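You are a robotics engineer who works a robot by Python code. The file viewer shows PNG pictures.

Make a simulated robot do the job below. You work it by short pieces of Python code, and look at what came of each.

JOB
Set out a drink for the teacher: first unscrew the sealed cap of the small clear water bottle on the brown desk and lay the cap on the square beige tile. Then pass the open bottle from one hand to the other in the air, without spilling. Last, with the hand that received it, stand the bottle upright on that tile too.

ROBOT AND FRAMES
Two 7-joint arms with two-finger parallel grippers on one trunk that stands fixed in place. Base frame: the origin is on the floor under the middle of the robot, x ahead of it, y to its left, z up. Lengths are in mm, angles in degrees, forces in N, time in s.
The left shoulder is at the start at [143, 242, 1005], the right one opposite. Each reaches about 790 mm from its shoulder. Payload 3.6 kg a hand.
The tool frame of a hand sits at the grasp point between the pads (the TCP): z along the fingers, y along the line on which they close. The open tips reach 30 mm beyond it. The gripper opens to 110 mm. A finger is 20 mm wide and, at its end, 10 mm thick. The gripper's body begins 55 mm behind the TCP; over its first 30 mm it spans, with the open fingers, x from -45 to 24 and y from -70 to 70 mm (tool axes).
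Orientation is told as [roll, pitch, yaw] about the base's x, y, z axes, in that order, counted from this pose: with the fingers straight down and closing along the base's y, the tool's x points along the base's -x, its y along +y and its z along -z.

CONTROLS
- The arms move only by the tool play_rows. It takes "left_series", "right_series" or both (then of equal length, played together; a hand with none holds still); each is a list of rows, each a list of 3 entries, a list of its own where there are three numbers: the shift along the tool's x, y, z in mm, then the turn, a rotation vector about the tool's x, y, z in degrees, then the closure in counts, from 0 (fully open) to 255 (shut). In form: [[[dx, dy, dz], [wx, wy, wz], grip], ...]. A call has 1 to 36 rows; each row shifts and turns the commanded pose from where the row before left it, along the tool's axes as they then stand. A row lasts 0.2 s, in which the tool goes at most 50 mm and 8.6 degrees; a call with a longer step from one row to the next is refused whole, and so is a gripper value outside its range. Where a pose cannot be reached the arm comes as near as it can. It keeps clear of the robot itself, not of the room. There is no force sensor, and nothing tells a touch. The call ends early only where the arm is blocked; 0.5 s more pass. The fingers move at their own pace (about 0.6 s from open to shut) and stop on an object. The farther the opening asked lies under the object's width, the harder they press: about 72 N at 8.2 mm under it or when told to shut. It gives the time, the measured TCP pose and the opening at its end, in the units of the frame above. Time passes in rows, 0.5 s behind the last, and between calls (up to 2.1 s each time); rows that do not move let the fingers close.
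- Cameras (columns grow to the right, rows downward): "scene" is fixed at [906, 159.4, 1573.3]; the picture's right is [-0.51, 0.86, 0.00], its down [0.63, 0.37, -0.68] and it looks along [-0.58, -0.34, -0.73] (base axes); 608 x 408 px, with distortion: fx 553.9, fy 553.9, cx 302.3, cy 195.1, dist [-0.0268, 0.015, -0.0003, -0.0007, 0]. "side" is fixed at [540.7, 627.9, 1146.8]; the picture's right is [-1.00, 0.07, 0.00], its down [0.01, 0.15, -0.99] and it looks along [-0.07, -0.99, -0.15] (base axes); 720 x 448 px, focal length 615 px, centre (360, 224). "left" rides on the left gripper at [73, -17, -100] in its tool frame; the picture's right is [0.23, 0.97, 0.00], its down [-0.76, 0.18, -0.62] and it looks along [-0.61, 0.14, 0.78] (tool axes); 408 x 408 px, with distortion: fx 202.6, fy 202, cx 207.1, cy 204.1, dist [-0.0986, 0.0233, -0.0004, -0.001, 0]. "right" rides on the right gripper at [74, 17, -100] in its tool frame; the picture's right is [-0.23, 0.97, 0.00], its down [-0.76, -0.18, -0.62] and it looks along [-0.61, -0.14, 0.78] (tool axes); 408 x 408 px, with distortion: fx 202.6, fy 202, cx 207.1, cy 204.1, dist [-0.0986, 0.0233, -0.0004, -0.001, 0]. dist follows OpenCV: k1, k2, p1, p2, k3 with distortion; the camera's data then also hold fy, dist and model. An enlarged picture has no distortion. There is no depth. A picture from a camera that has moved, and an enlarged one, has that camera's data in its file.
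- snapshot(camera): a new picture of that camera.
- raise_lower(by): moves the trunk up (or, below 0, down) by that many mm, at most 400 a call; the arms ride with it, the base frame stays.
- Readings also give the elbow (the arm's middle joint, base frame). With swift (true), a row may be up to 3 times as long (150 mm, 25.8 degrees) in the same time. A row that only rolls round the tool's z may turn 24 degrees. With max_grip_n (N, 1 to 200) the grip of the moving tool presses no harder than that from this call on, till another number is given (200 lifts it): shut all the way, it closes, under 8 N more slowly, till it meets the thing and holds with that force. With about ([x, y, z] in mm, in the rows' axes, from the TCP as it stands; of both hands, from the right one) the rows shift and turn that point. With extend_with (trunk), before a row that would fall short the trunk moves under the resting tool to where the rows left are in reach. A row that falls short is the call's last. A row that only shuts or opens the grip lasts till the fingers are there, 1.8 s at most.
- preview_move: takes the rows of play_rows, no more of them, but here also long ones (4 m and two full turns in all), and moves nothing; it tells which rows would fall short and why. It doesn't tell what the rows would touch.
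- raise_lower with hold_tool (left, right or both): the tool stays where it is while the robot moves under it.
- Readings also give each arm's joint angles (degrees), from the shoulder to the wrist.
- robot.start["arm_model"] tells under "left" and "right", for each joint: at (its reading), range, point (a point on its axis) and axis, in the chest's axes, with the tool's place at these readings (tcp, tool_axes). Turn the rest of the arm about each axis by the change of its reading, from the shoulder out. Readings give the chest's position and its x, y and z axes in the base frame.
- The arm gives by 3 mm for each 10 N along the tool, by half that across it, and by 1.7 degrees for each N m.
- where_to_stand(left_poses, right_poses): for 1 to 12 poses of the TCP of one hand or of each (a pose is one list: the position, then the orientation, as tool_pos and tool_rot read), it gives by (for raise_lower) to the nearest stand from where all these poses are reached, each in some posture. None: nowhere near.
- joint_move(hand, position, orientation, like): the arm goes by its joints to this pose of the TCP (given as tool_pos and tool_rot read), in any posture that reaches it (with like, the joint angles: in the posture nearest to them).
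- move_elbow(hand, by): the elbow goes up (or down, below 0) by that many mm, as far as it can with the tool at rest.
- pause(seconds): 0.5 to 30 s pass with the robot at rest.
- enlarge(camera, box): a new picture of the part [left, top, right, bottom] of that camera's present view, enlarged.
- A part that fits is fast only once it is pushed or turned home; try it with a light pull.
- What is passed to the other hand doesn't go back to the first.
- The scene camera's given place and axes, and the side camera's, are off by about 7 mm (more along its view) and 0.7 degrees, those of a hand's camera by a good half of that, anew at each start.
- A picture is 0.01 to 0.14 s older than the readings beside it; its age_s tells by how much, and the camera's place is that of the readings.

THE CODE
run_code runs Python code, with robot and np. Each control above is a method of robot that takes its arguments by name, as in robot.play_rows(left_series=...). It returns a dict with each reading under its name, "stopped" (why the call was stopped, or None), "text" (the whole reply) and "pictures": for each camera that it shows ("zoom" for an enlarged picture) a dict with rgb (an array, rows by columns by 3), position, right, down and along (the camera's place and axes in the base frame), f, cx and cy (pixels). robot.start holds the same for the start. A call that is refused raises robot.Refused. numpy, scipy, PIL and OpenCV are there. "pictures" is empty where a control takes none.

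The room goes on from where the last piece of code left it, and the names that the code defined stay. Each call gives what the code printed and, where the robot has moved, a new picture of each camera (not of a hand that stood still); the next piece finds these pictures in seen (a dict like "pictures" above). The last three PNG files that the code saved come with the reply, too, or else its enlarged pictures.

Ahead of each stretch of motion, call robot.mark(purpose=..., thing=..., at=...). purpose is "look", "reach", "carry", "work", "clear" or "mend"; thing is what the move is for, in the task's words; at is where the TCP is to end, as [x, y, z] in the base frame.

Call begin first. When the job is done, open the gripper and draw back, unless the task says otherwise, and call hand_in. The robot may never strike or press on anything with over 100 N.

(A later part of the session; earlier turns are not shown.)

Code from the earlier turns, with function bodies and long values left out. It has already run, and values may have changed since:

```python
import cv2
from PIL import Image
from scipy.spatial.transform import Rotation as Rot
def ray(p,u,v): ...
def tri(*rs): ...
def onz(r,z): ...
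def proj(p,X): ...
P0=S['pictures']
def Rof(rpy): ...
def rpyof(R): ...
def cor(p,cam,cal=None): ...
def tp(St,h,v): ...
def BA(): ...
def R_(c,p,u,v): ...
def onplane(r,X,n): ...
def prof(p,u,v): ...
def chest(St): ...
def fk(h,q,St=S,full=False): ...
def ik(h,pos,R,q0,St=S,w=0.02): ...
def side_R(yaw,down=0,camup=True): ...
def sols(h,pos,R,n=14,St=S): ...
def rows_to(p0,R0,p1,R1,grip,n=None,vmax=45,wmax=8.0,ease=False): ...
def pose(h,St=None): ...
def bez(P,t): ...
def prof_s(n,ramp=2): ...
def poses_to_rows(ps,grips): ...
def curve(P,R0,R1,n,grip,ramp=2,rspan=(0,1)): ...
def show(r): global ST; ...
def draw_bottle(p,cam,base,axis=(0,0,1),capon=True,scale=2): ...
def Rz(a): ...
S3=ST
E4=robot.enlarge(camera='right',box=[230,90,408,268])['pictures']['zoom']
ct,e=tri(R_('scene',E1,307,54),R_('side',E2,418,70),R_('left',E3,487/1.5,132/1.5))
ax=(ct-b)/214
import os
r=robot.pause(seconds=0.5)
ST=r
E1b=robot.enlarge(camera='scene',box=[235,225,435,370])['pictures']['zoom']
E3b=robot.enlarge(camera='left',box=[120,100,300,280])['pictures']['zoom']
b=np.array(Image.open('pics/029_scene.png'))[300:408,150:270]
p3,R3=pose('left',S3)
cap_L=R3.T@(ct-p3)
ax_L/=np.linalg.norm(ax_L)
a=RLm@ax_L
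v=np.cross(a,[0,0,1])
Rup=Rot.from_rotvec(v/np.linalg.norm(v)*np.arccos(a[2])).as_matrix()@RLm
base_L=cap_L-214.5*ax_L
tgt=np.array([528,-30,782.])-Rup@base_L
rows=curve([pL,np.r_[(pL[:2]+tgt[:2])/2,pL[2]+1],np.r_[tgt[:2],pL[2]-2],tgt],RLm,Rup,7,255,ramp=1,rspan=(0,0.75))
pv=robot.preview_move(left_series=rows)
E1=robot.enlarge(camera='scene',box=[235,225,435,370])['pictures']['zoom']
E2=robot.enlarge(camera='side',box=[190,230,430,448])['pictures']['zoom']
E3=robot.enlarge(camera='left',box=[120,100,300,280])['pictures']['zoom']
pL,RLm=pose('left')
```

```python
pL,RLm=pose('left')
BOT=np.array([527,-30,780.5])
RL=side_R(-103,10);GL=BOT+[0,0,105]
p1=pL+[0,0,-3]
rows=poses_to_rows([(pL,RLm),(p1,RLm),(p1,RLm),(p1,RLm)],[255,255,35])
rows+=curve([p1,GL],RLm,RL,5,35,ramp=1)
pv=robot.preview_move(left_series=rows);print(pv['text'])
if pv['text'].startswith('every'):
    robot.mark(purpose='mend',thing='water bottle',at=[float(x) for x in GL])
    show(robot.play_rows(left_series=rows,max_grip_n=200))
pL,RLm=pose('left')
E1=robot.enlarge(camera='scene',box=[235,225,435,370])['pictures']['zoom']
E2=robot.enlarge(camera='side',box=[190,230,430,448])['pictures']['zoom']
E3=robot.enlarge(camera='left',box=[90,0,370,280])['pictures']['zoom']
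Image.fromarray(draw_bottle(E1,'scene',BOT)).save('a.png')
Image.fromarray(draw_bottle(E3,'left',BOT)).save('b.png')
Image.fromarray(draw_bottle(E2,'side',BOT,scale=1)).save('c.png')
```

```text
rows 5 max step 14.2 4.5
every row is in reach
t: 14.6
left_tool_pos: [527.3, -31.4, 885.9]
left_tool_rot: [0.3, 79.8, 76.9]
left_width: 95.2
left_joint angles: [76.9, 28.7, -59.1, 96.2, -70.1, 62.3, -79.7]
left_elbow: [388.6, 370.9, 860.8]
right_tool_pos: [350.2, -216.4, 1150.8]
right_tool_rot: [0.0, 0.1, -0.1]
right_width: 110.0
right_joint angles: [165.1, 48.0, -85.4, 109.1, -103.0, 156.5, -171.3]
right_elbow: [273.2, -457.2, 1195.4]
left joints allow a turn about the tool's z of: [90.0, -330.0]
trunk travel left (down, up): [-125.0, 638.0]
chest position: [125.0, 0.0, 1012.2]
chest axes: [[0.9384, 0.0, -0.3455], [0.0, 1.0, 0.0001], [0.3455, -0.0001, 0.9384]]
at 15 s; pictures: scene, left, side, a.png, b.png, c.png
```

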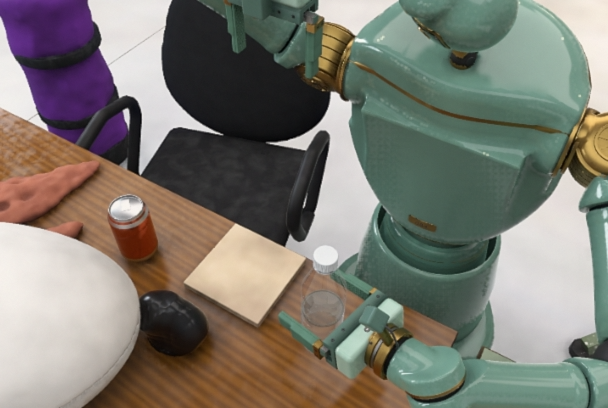

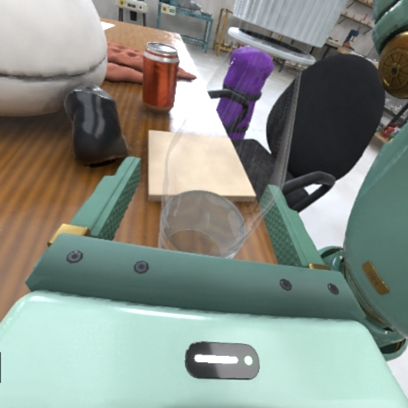

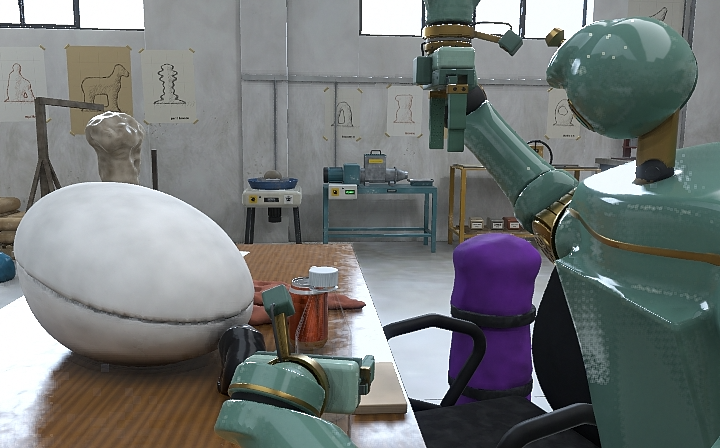

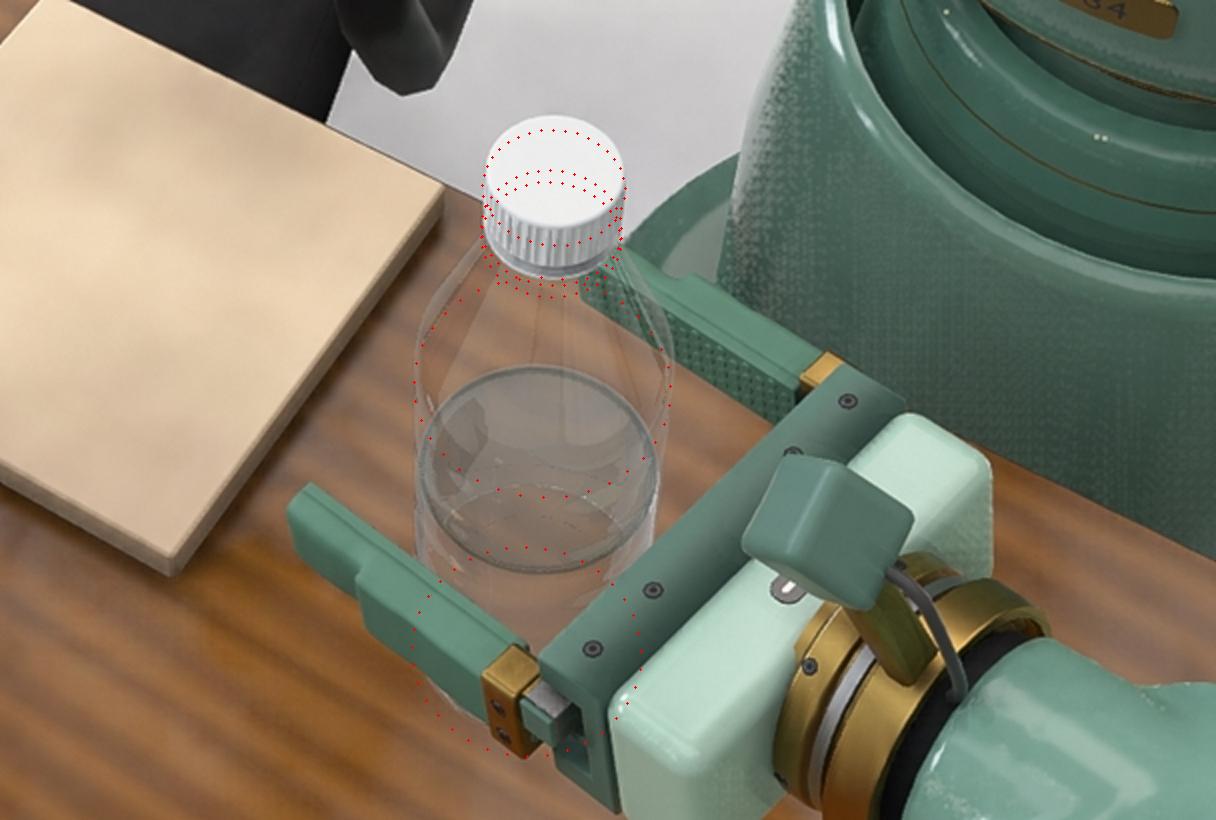

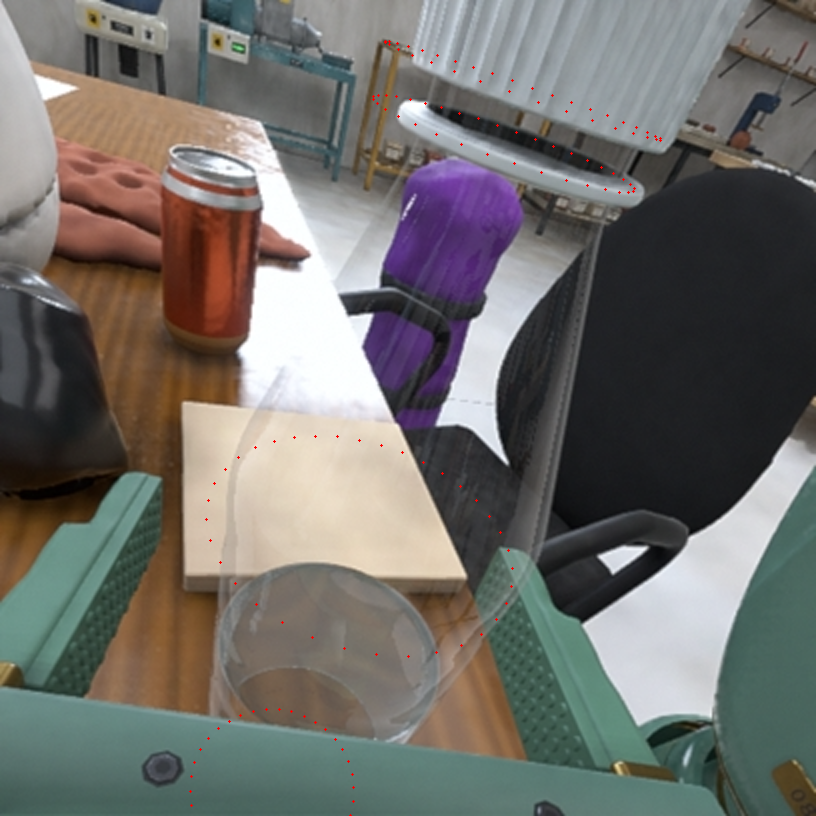

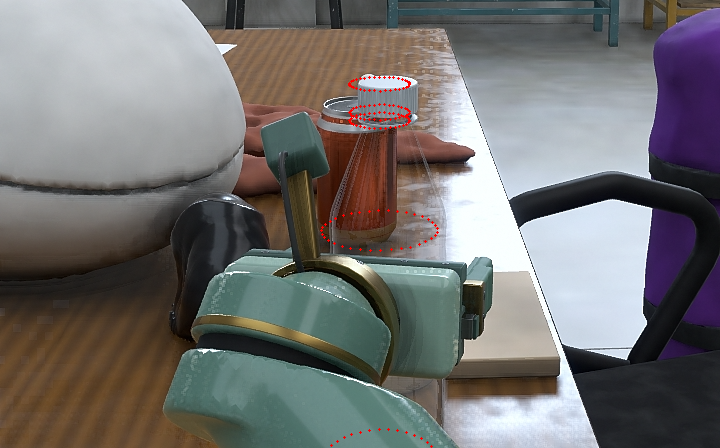

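```python
ct2,e=tri(R_('scene',E1,555/2,170/2),R_('side',E2,388,82));print('cap',ct2,e)
print('ring',tri(R_('left',E3,521/2,153/2),R_('side',E2,388,121)))
print('green corner',tri(R_('scene',P0['scene'],484,349),R_('left',P0['left'],258,99),R_('right',P0['right'],400,72)))
Q1=robot.enlarge(camera='right',box=[308,40,408,280])['pictures']['zoom']
Q2=robot.enlarge(camera='scene',box=[400,268,608,408])['pictures']['zoom']
a=cv2.resize(P0['left']['rgb'][80:280,190:408],None,fx=3,fy=3,interpolation=cv2.INTER_CUBIC);b=cv2.resize(P0['right']['rgb'][60:260,330:408],None,fx=3,fy=3,interpolation=cv2.INTER_CUBIC)
Image.fromarray(np.hstack([a,b])).save('a.png');Image.fromarray(Q1['rgb']).save('b.png');Image.fromarray(Q2['rgb']).save('c.png')
print(fk('left',ST['left_joint angles'],ST,True)[2])
```

```text
cap [522.51 -31.89 995.62] [0.35 0.35]
ring (array([522.28, -33.52, 974.24]), array([0.29, 0.29]))
green corner (array([396.23, 193.41, 759.78]), array([1.19, 2.39, 1.92]))
[[ 143.15  173.8  1005.64]
 [ 143.15  241.8  1005.64]
 [ 211.72  286.79  960.65]
 [ 390.21  369.72  861.41]
 [ 463.45  307.57  871.53]
 [ 569.96  150.81  921.28]
 [ 557.52   98.1   911.56]]
at 15 s; pictures: a.png, b.png, c.png
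```

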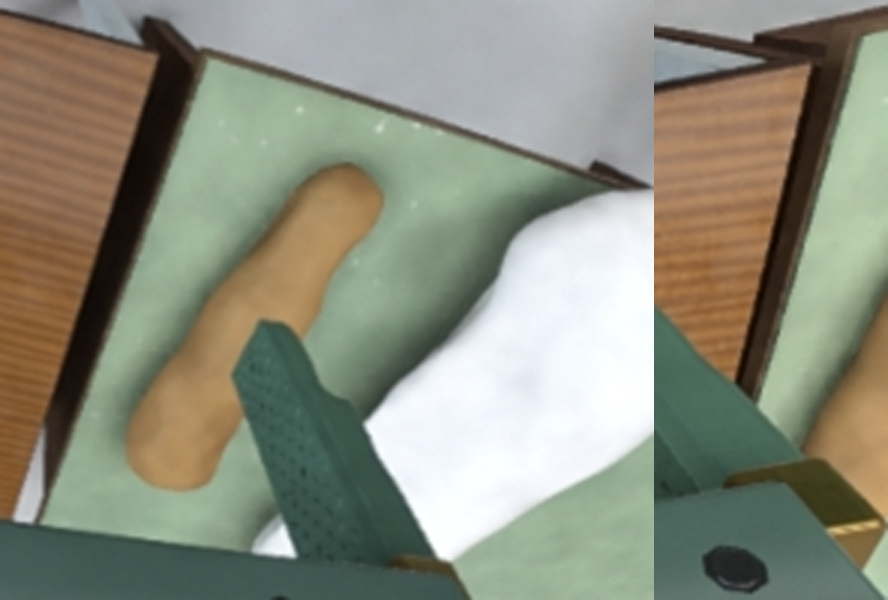

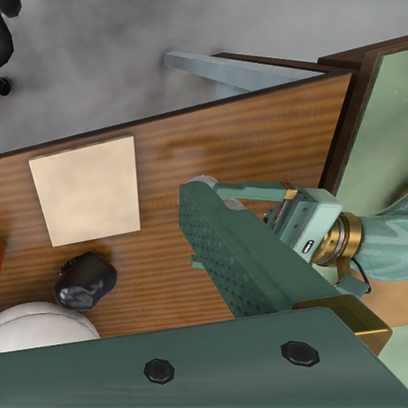

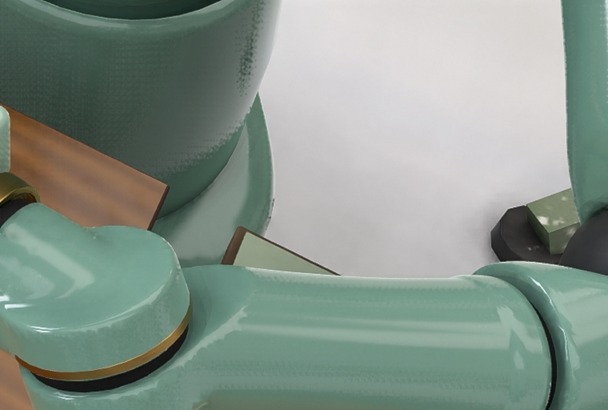

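```python
rn=robot.snapshot(camera='right')['pictures']['right']
a=cv2.resize(P0['right']['rgb'][60:280,330:408],None,fx=4,fy=4,interpolation=cv2.INTER_CUBIC);b=cv2.resize(rn['rgb'][60:280,330:408],None,fx=4,fy=4,interpolation=cv2.INTER_CUBIC)
Image.fromarray(np.hstack([a,b])).save('a.png')
for z in(780,800,820):
    print(z,[onz(R_('left',P0['left'],190+u/3,80+v/3),z).round() for u,v in[(345,162),(300,185),(383,200),(210,300),(310,330),(160,490)]])
print('edge in right',[onz(R_('right',P0['right'],u,v),785).round() for u,v in[(407,155),(393,188),(381,208)]])
```

```text
780 [array([443., 345., 780.]), array([474., 314., 780.]), array([467., 400., 780.]), array([613., 279., 780.]), array([622., 402., 780.]), array([910., 331., 780.])]
800 [array([439., 333., 800.]), array([469., 304., 800.]), array([462., 386., 800.]), array([602., 270., 800.]), array([611., 389., 800.]), array([888., 320., 800.])]
820 [array([435., 322., 820.]), array([464., 293., 820.]), array([457., 373., 820.]), array([591., 261., 820.]), array([600., 375., 820.]), array([867., 309., 820.])]
edge in right [array([593., 260., 785.]), array([698., 257., 785.]), array([773., 244., 785.])]
at 15 s; pictures: a.png
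```

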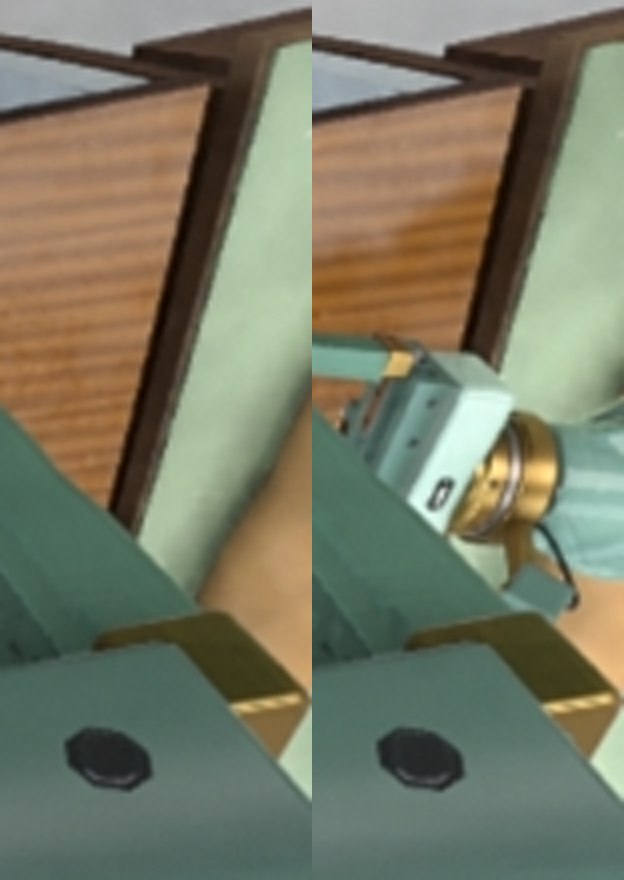

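```python
BOT=np.array([522.5,-32.5,780.5])
pL,RLm=pose('left')
GL=np.r_[BOT[:2],pL[2]]
rows=poses_to_rows([(pL,RLm),(GL,RLm),(GL,RLm),(GL,RLm)],[60,60,255])
robot.mark(purpose='mend',thing='water bottle',at=[float(x) for x in GL])
show(robot.play_rows(left_series=rows))
E1=robot.enlarge(camera='scene',box=[275,230,385,304])['pictures']['zoom']
E2=robot.enlarge(camera='side',box=[265,250,385,325])['pictures']['zoom']
E3=robot.enlarge(camera='left',box=[90,0,370,280])['pictures']['zoom']
Image.fromarray(draw_bottle(E1,'scene',BOT,scale=1)).save('a.png')
Image.fromarray(draw_bottle(E3,'left',BOT)).save('b.png')
Image.fromarray(draw_bottle(E2,'side',BOT,scale=1)).save('c.png')
```

```text
t: 15.9
left_tool_pos: [523.6, -31.0, 886.0]
left_tool_rot: [1.4, 79.6, 78.1]
left_width: 63.0
left_joint angles: [76.7, 29.0, -59.3, 97.4, -70.4, 61.5, -78.5]
left_elbow: [388.5, 371.1, 860.5]
right_tool_pos: [350.4, -216.3, 1150.8]
right_tool_rot: [0.0, 0.1, -0.1]
right_width: 110.0
right_joint angles: [165.1, 48.1, -85.4, 109.1, -103.0, 156.6, -171.3]
right_elbow: [273.2, -457.2, 1195.4]
left joints allow a turn about the tool's z of: [90.0, -330.0]
trunk travel left (down, up): [-125.0, 638.0]
chest position: [125.1, 0.1, 1012.2]
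chest axes: [[0.9383, 0.0001, -0.3457], [0.0, 1.0, 0.0], [0.3457, 0.0, 0.9383]]
at 16 s; pictures: scene, left, side, a.png, b.png, c.png
```

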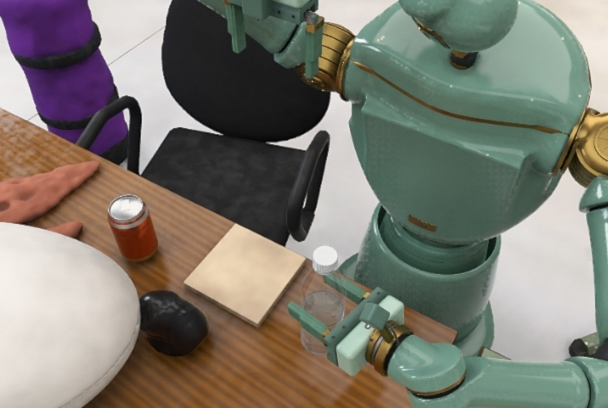

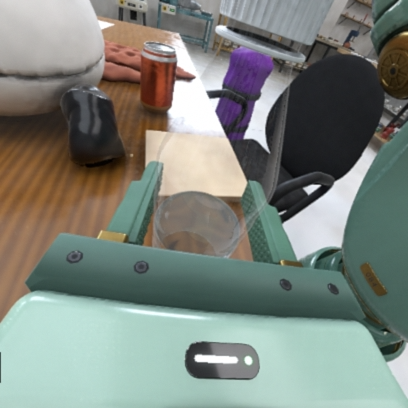

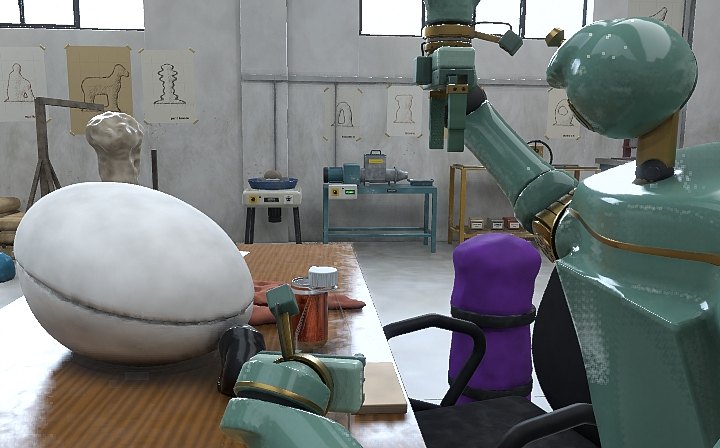

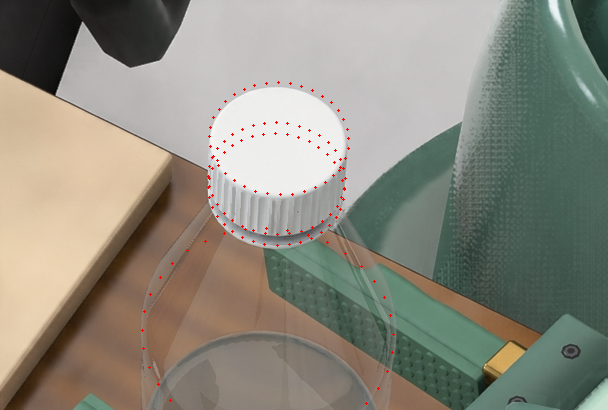

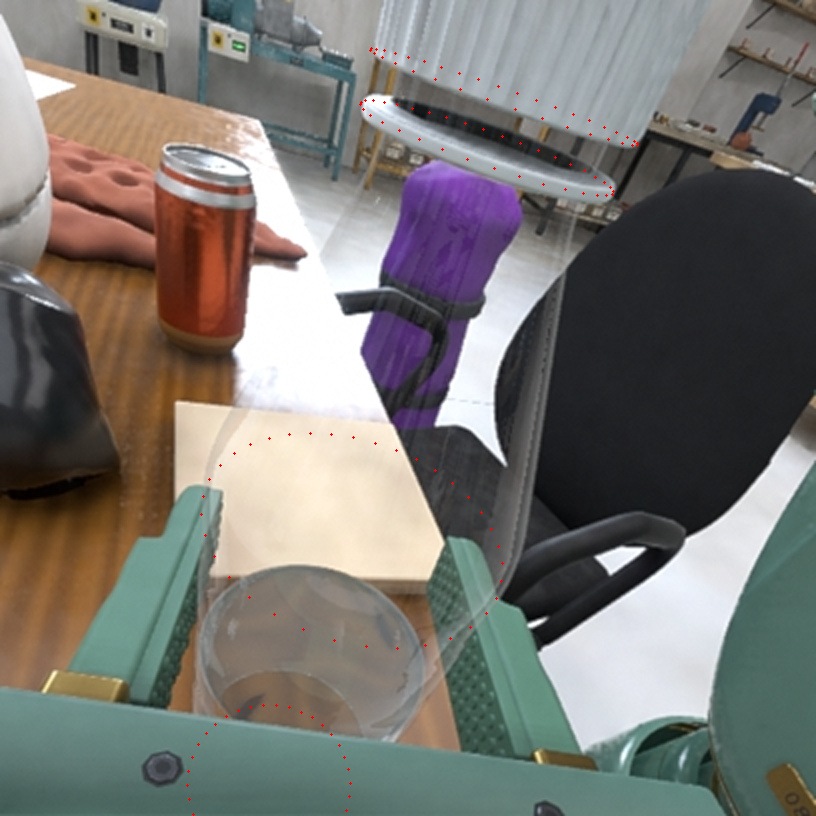

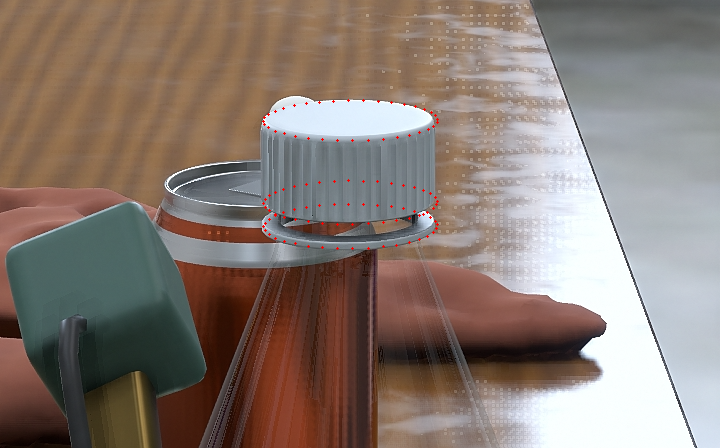

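```python
CAP=np.array([523,-32.5,995.])
q0=np.array(ST['right_joint angles'])
hov=CAP+[0,0,16.5+50]
for q3 in(-110,-100,-90,-80):
    q,e=ik('right',hov,Rof([0,0,0]),[145,18,q3,90,-105,125,-150],ST);print(q.round(0),e,fk('right',q,ST,True)[2][3])
    q2,e=ik('right',CAP+[0,0,16.5],Rof([0,0,0]),q,ST);print('  ',q2.round(0),e)
q,e=ik('right',hov,Rof([0,0,0]),[145,18,-97,90,-105,125,-150],ST)
qw=q.copy();qw[6]=160
pw,Rw=fk('right',qw,ST);print(qw,pw,rpyof(Rw))
for s in np.linspace(0,1,9):
    p,R=fk('right',q0*(1-s)+qw*s,ST);print(p.round(),R[:,2].round(2))
```

```text
[ 147.   13.  -96.   80.  -97.  123. -155.] 0.0023090261716978513 [ 392.5  -283.71 1190.85]
   [ 142.   15.  -95.   87.  -99.  116. -147.] 0.003542142567717792
[ 146.   13.  -94.   80. -100.  125. -155.] 0.0028114482630042102 [ 396.95 -284.38 1184.54]
   [ 140.   15.  -93.   87. -102.  119. -148.] 0.0034982646388958326
[ 144.   13.  -92.   80. -103.  127. -156.] 0.003539129421409551 [ 401.03 -284.72 1178.54]
   [ 138.   15.  -91.   87. -105.  121. -148.] 0.003458211068262507
[ 143.   13.  -89.   80. -106.  129. -156.] 0.004412077917917471 [ 404.72 -284.78 1172.88]
   [ 136.   15.  -88.   87. -108.  124. -149.] 0.0034218038600254217
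[ 145.26   13.23  -93.14   79.67 -101.18  125.48  160.  ] [ 522.95  -32.5  1061.5 ] [ 0.    0.   44.49]
[ 349. -217. 1153.] [-0.  0. -1.]
[ 375. -197. 1151.] [-0.01 -0.   -1.  ]
[ 400. -177. 1146.] [-0.01 -0.01 -1.  ]
[ 424. -155. 1138.] [-0.01 -0.01 -1.  ]
[ 447. -132. 1127.] [-0.01 -0.01 -1.  ]
[ 469. -108. 1114.] [-0.01 -0.01 -1.  ]
[ 489.  -83. 1099.] [-0.01 -0.01 -1.  ]
[ 507.  -58. 1081.] [-0.01 -0.   -1.  ]
[ 523.  -32. 1061.] [ 0. -0. -1.]
at 16 s; pictures: none, as the robot has not moved
```

```python
hov=CAP+[0,0,16.5+42]
robot.mark(purpose='reach',thing='cap of the water bottle',at=[float(x) for x in CAP+[0,0,16.5]])
show(robot.joint_move(hand='right',position=[float(x) for x in hov],orientation=[0,0,48],like=[144,13.5,-93,81,-101,124,158]))
E1=robot.enlarge(camera='scene',box=[255,200,405,300])['pictures']['zoom']
E2=robot.enlarge(camera='side',box=[235,205,415,317])['pictures']['zoom']
E3=robot.enlarge(camera='right',box=[100,80,320,300])['pictures']['zoom']
def marks(im,p,cam,h,scale=1,St=None):
    St=St or ST;w=St[h+'_width']/2
    for x in(-10,10):
        for y in(-w,w):
            uv=(proj(cor(p,cam),tp(St,h,[x,y,30]))+.5)*scale-.5;cv2.circle(im,(int(round(uv[0])),int(round(uv[1]))),2,(255,255,0),-1)
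    return im
BOT=CAP-[0,0,214.5]
Image.fromarray(marks(draw_bottle(E1,'scene',BOT,scale=1),E1,'scene','right')).save('a.png')
Image.fromarray(marks(draw_bottle(E3,'right',BOT),E3,'right','right',2)).save('b.png')
Image.fromarray(marks(draw_bottle(E2,'side',BOT,scale=1),E2,'side','right')).save('c.png')
```

```text
t: 22.4
left_tool_pos: [523.1, -30.8, 886.0]
left_tool_rot: [0.9, 79.7, 77.7]
left_width: 63.0
left_joint angles: [76.4, 29.0, -59.3, 97.3, -70.4, 61.5, -78.9]
left_elbow: [385.7, 369.4, 859.2]
right_tool_pos: [522.6, -33.1, 1053.4]
right_tool_rot: [-0.1, 0.1, 48.1]
right_width: 110.0
right_joint angles: [143.3, 13.6, -91.8, 81.0, -103.0, 125.5, 157.7]
right_elbow: [400.1, -288.1, 1173.9]
trunk travel left (down, up): [-125.0, 638.0]
chest position: [123.8, 0.6, 1012.2]
chest axes: [[0.9391, 0.0, -0.3435], [0.0, 1.0, 0.0], [0.3435, 0.0, 0.9391]]
at 22 s; pictures: scene, right, side, a.png, b.png, c.png
```

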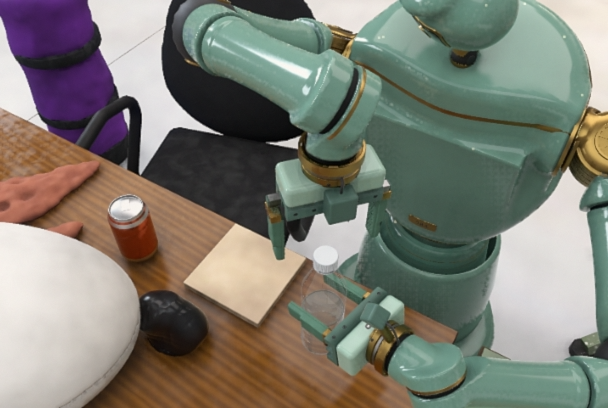

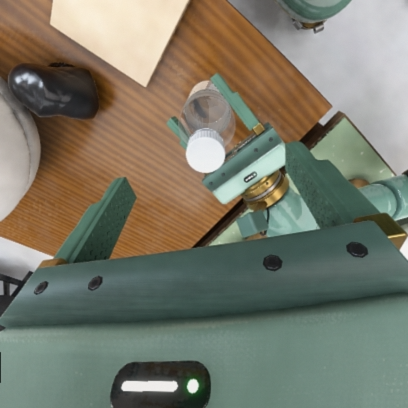

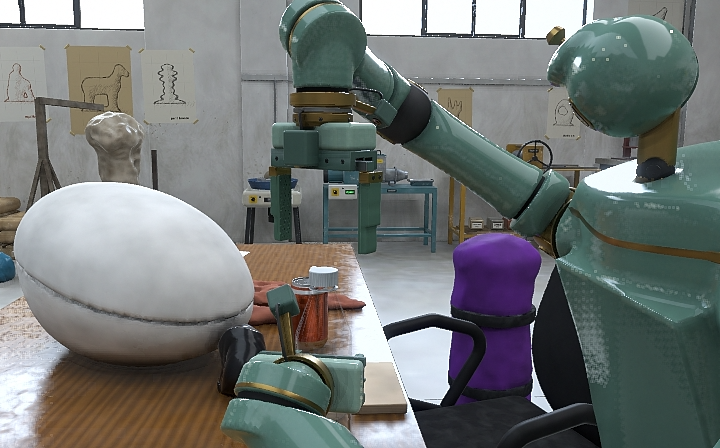

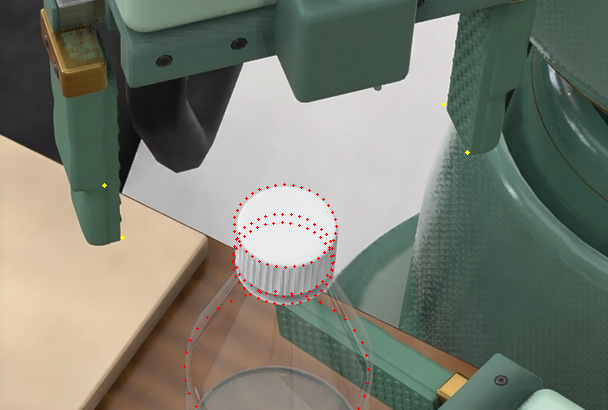

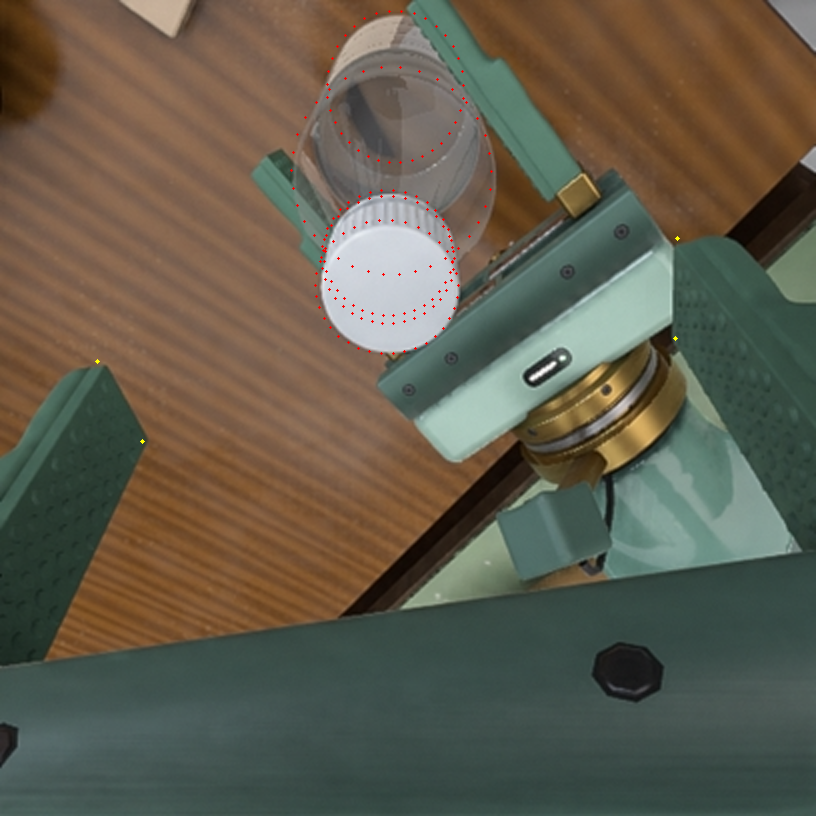

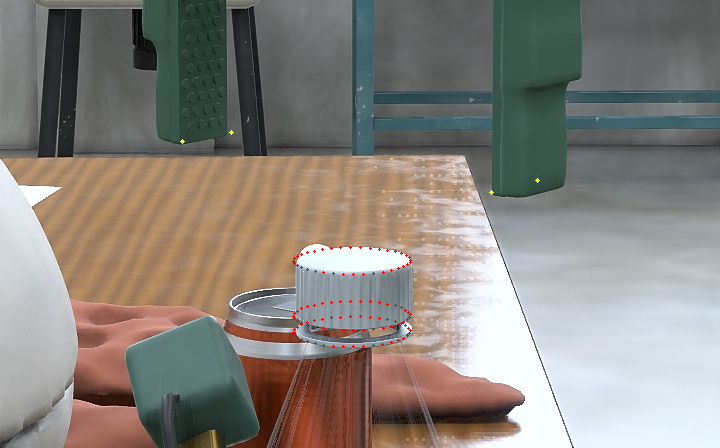

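```python
pR,RR=pose('right')
GR=CAP+[0,0,16.3]
RC=Rof([0,0,48.1])
rows=curve([pR,GR],RR,RC,4,(60,140),ramp=1)+[[[0,0,0],[0,0,0],140],[[0,0,0],[0,0,0],255]]
robot.mark(purpose='reach',thing='cap of the water bottle',at=[float(x) for x in GR])
show(robot.play_rows(right_series=rows))
def look():
    global E1,E2,E3,E4
    E1=robot.enlarge(camera='scene',box=[265,215,395,302])['pictures']['zoom']
    E2=robot.enlarge(camera='side',box=[265,240,385,315])['pictures']['zoom']
    E3=robot.enlarge(camera='right',box=[140,120,280,260])['pictures']['zoom']
    E4=robot.enlarge(camera='left',box=[190,0,350,160])['pictures']['zoom']
    Image.fromarray(E1['rgb']).save('a.png');Image.fromarray(np.hstack([E3['rgb'],E4['rgb']])).save('b.png');Image.fromarray(E2['rgb']).save('c.png')
look()
```

```text
rows 4 max step 14.0 0.0
t: 24.4
left_tool_pos: [523.5, -30.8, 886.1]
left_tool_rot: [2.1, 79.6, 79.1]
left_width: 63.0
left_joint angles: [76.7, 29.1, -59.2, 97.5, -70.4, 61.4, -78.3]
left_elbow: [389.7, 370.4, 863.0]
right_tool_pos: [523.6, -32.8, 1013.3]
right_tool_rot: [0.1, -0.2, 47.9]
right_width: 30.1
right_joint angles: [138.7, 15.6, -91.2, 87.1, -104.0, 120.3, 164.1]
right_elbow: [413.8, -299.0, 1150.9]
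right joints allow a turn about the tool's z of: [10.0, -330.0]
trunk travel left (down, up): [-125.0, 638.0]
chest position: [124.3, 0.4, 1011.4]
chest axes: [[0.9383, 0.0, -0.3457], [0.0, 1.0, 0.0], [0.3457, 0.0, 0.9383]]
at 24 s; pictures: scene, right, side, a.png, b.png, c.png
```

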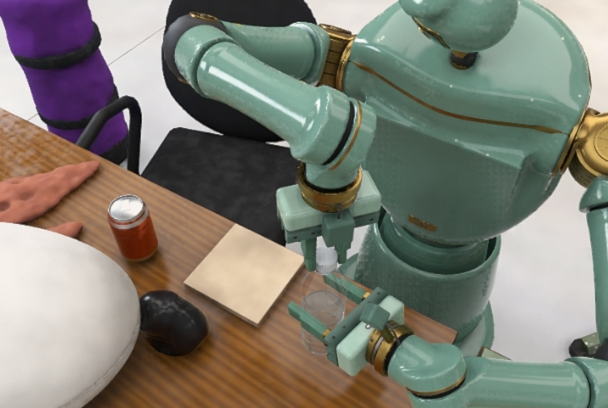

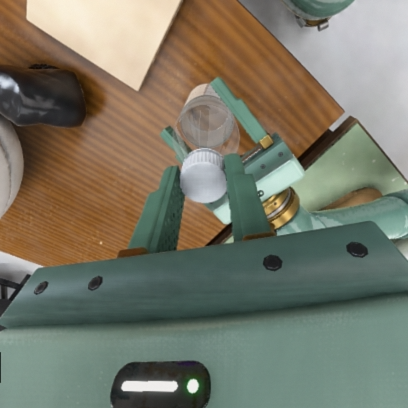

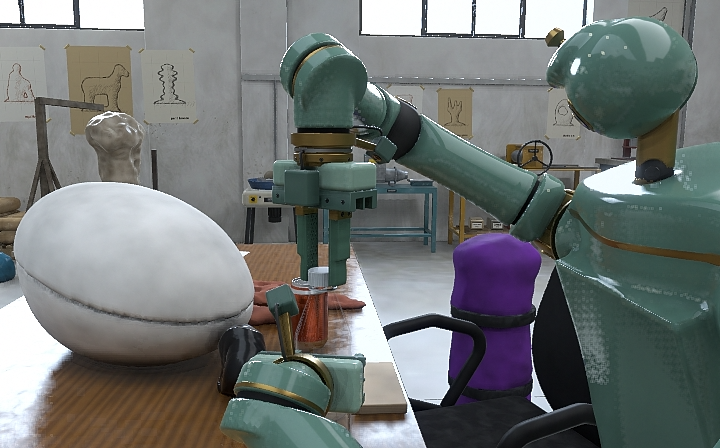

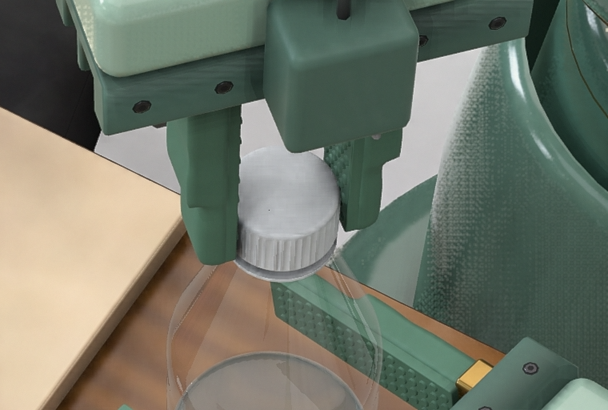

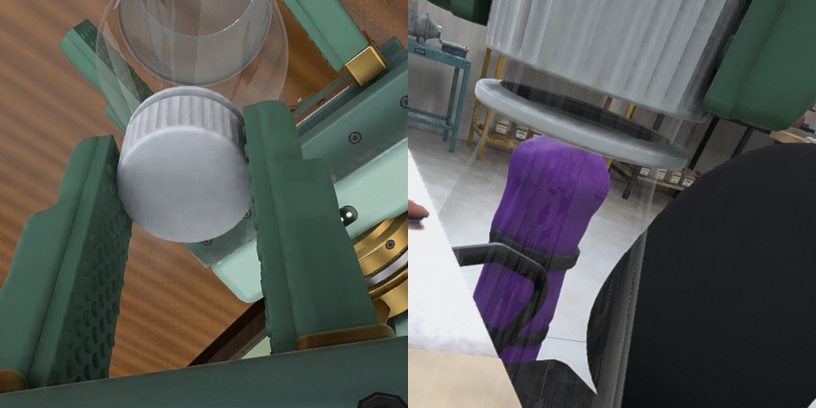

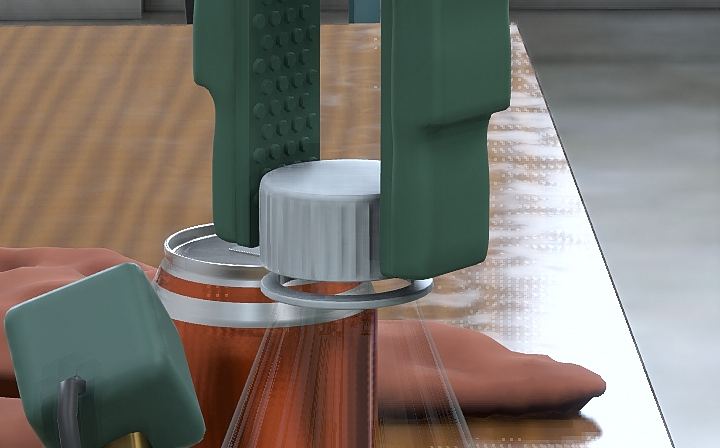

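```python
S5=ST;E2_0=E2;E4_0=E4
rows=[[[0,0,-a*3/360],[0,0,-a],255] for a in [3,6]+[8.5]*12]
robot.mark(purpose='work',thing='cap of the water bottle',at=[523,-32.5,1014])
show(robot.play_rows(right_series=rows));turned=sum(-r[1][2] for r in rows);print(turned)
look()
```

```text
t: 27.6
left_tool_pos: [522.5, -31.2, 887.8]
left_tool_rot: [0.3, 79.9, 77.4]
left_width: 63.0
left_joint angles: [76.4, 29.2, -59.1, 97.7, -70.4, 61.1, -78.5]
left_elbow: [388.6, 372.6, 859.4]
right_tool_pos: [524.1, -31.3, 1012.7]
right_tool_rot: [-0.3, -0.2, 158.9]
right_width: 30.1
right_joint angles: [142.2, 15.2, -96.0, 86.7, -97.6, 115.5, 53.7]
right_elbow: [402.1, -295.5, 1165.5]
right joints allow a turn about the tool's z of: [120.0, -220.0]
trunk travel left (down, up): [-125.0, 638.0]
chest position: [123.9, 0.5, 1011.5]
chest axes: [[0.9385, 0.0, -0.3453], [0.0, 1.0, -0.0001], [0.3453, 0.0001, 0.9385]]
111.0
at 28 s; pictures: scene, right, side, a.png, b.png, c.png
```

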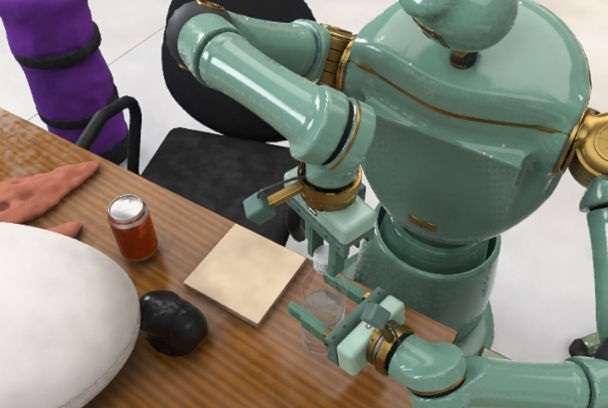

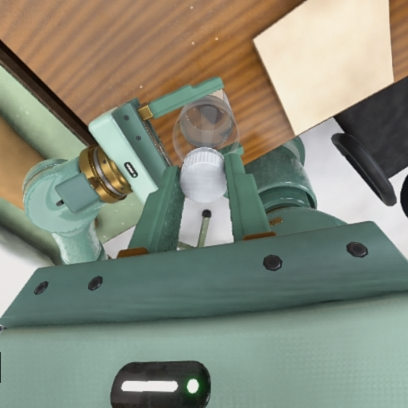

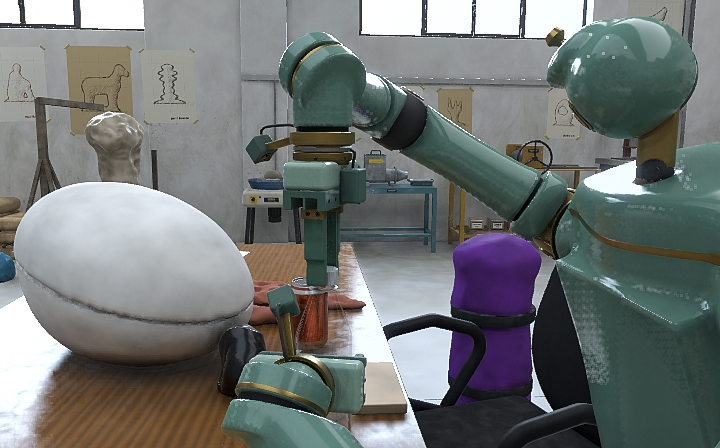

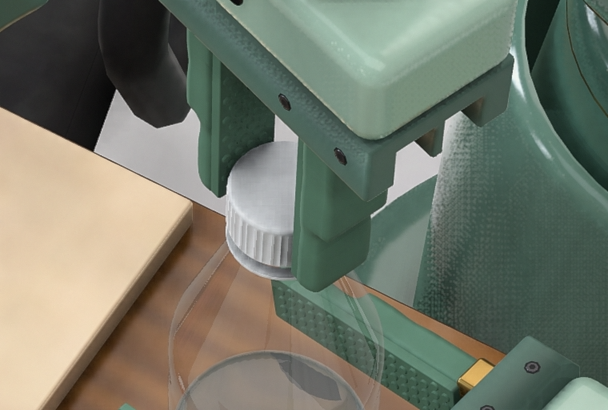

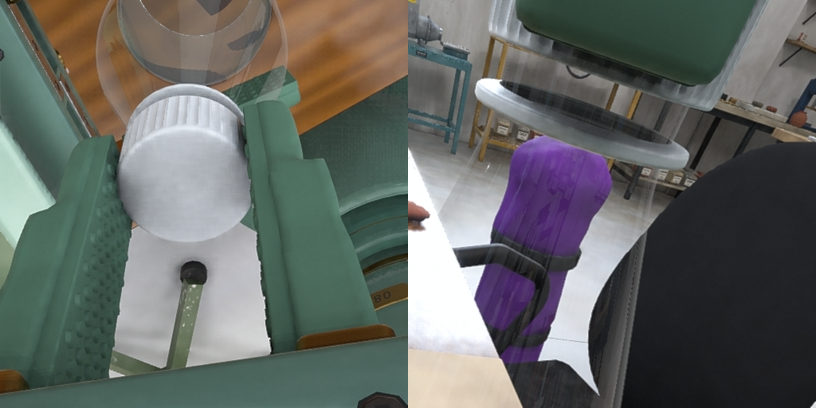

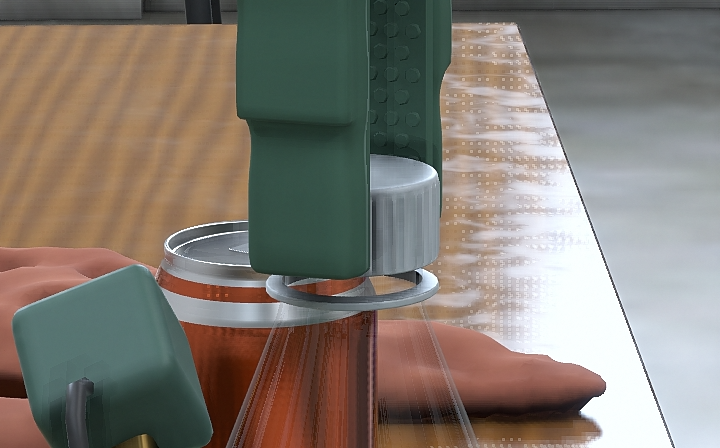

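```python
rows=[[[0,0,-a*(3.2+2.5)/360],[0,0,-a],255] for a in [6]+[8.5]*24+[4]]
pv=robot.preview_move(right_series=rows);print(pv['text'])
if pv['text'].startswith('every'):
    robot.mark(purpose='work',thing='cap of the water bottle',at=[523,-32.5,1016.5])
    show(robot.play_rows(right_series=rows));turned+=sum(-r[1][2] for r in rows);print(turned)
look()
```

```text
every row is in reach
t: 33.2
left_tool_pos: [522.6, -31.3, 887.9]
left_tool_rot: [0.6, 80.0, 77.4]
left_width: 63.0
left_joint angles: [76.5, 29.1, -59.1, 97.6, -70.4, 61.3, -78.5]
left_elbow: [388.6, 372.6, 859.4]
right_tool_pos: [522.2, -32.5, 1016.9]
right_tool_rot: [0.4, 0.1, 13.1]
right_width: 30.1
right_joint angles: [145.6, 14.8, -100.1, 86.5, -92.4, 112.1, -160.5]
right_elbow: [399.8, -294.3, 1179.0]
right joints allow a turn about the tool's z of: [330.0, -10.0]
trunk travel left (down, up): [-125.0, 638.0]
chest position: [124.0, 0.4, 1011.5]
chest axes: [[0.9384, 0.0, -0.3454], [0.0, 1.0, 0.0], [0.3454, 0.0, 0.9384]]
325.0
at 33 s; pictures: scene, right, side, a.png, b.png, c.png
```

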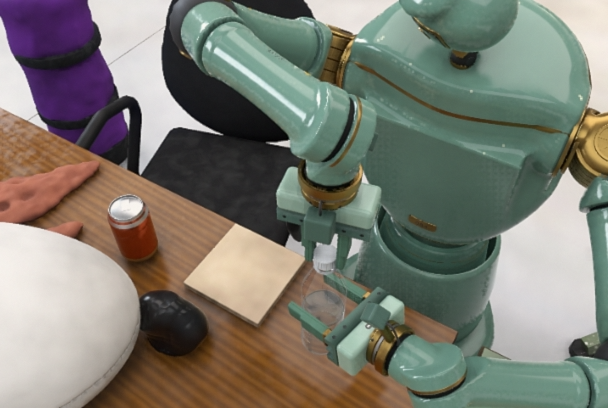

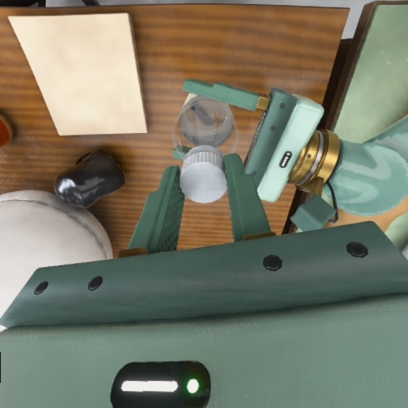

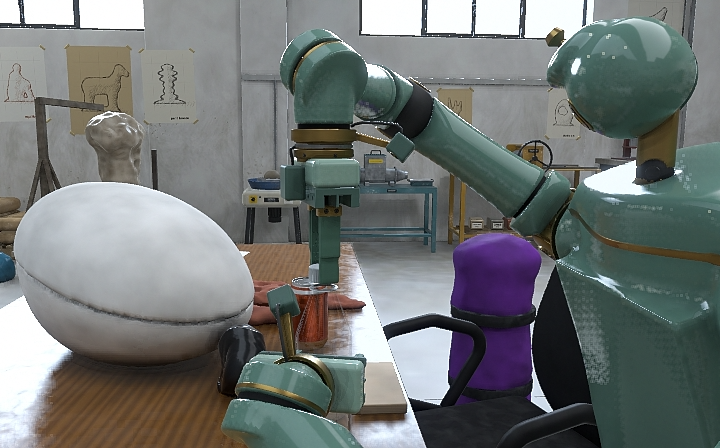

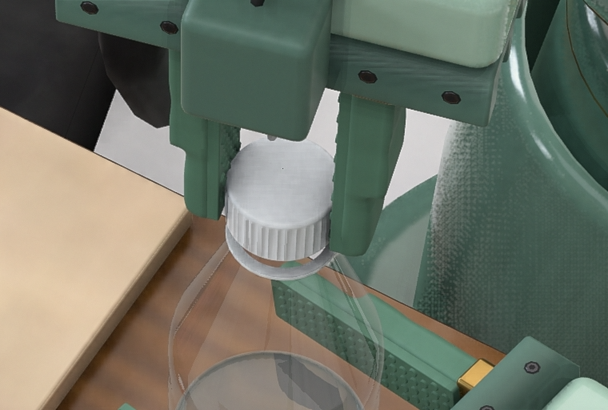

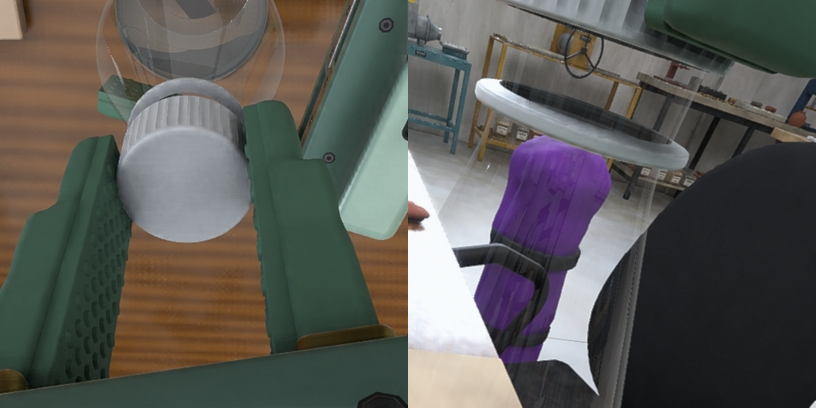

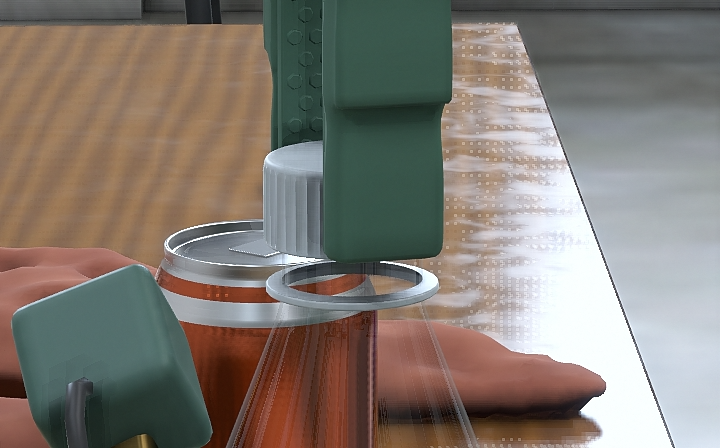

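```python
robot.mark(purpose='work',thing='cap of the water bottle',at=[523,-32.5,1021.5])
show(robot.play_rows(right_series=[[[0,0,-2],[0,0,0],255],[[0,0,-3],[0,0,0],255]]))
look()
```

```text
t: 33.9
left_tool_pos: [522.5, -31.2, 887.8]
left_tool_rot: [0.4, 79.9, 77.3]
left_width: 63.0
left_joint angles: [76.4, 29.1, -59.1, 97.6, -70.4, 61.3, -78.6]
left_elbow: [388.6, 372.6, 859.4]
right_tool_pos: [522.2, -31.3, 1021.7]
right_tool_rot: [0.4, 0.0, 13.0]
right_width: 30.1
right_joint angles: [146.2, 14.5, -100.1, 85.7, -92.2, 112.8, -161.1]
right_elbow: [398.1, -290.4, 1184.6]
right joints allow a turn about the tool's z of: [330.0, -10.0]
trunk travel left (down, up): [-125.0, 638.0]
chest position: [124.0, 0.5, 1011.5]
chest axes: [[0.9385, 0.0, -0.3454], [0.0, 1.0, -0.0001], [0.3454, 0.0001, 0.9385]]
at 34 s; pictures: scene, right, side, a.png, b.png, c.png
```

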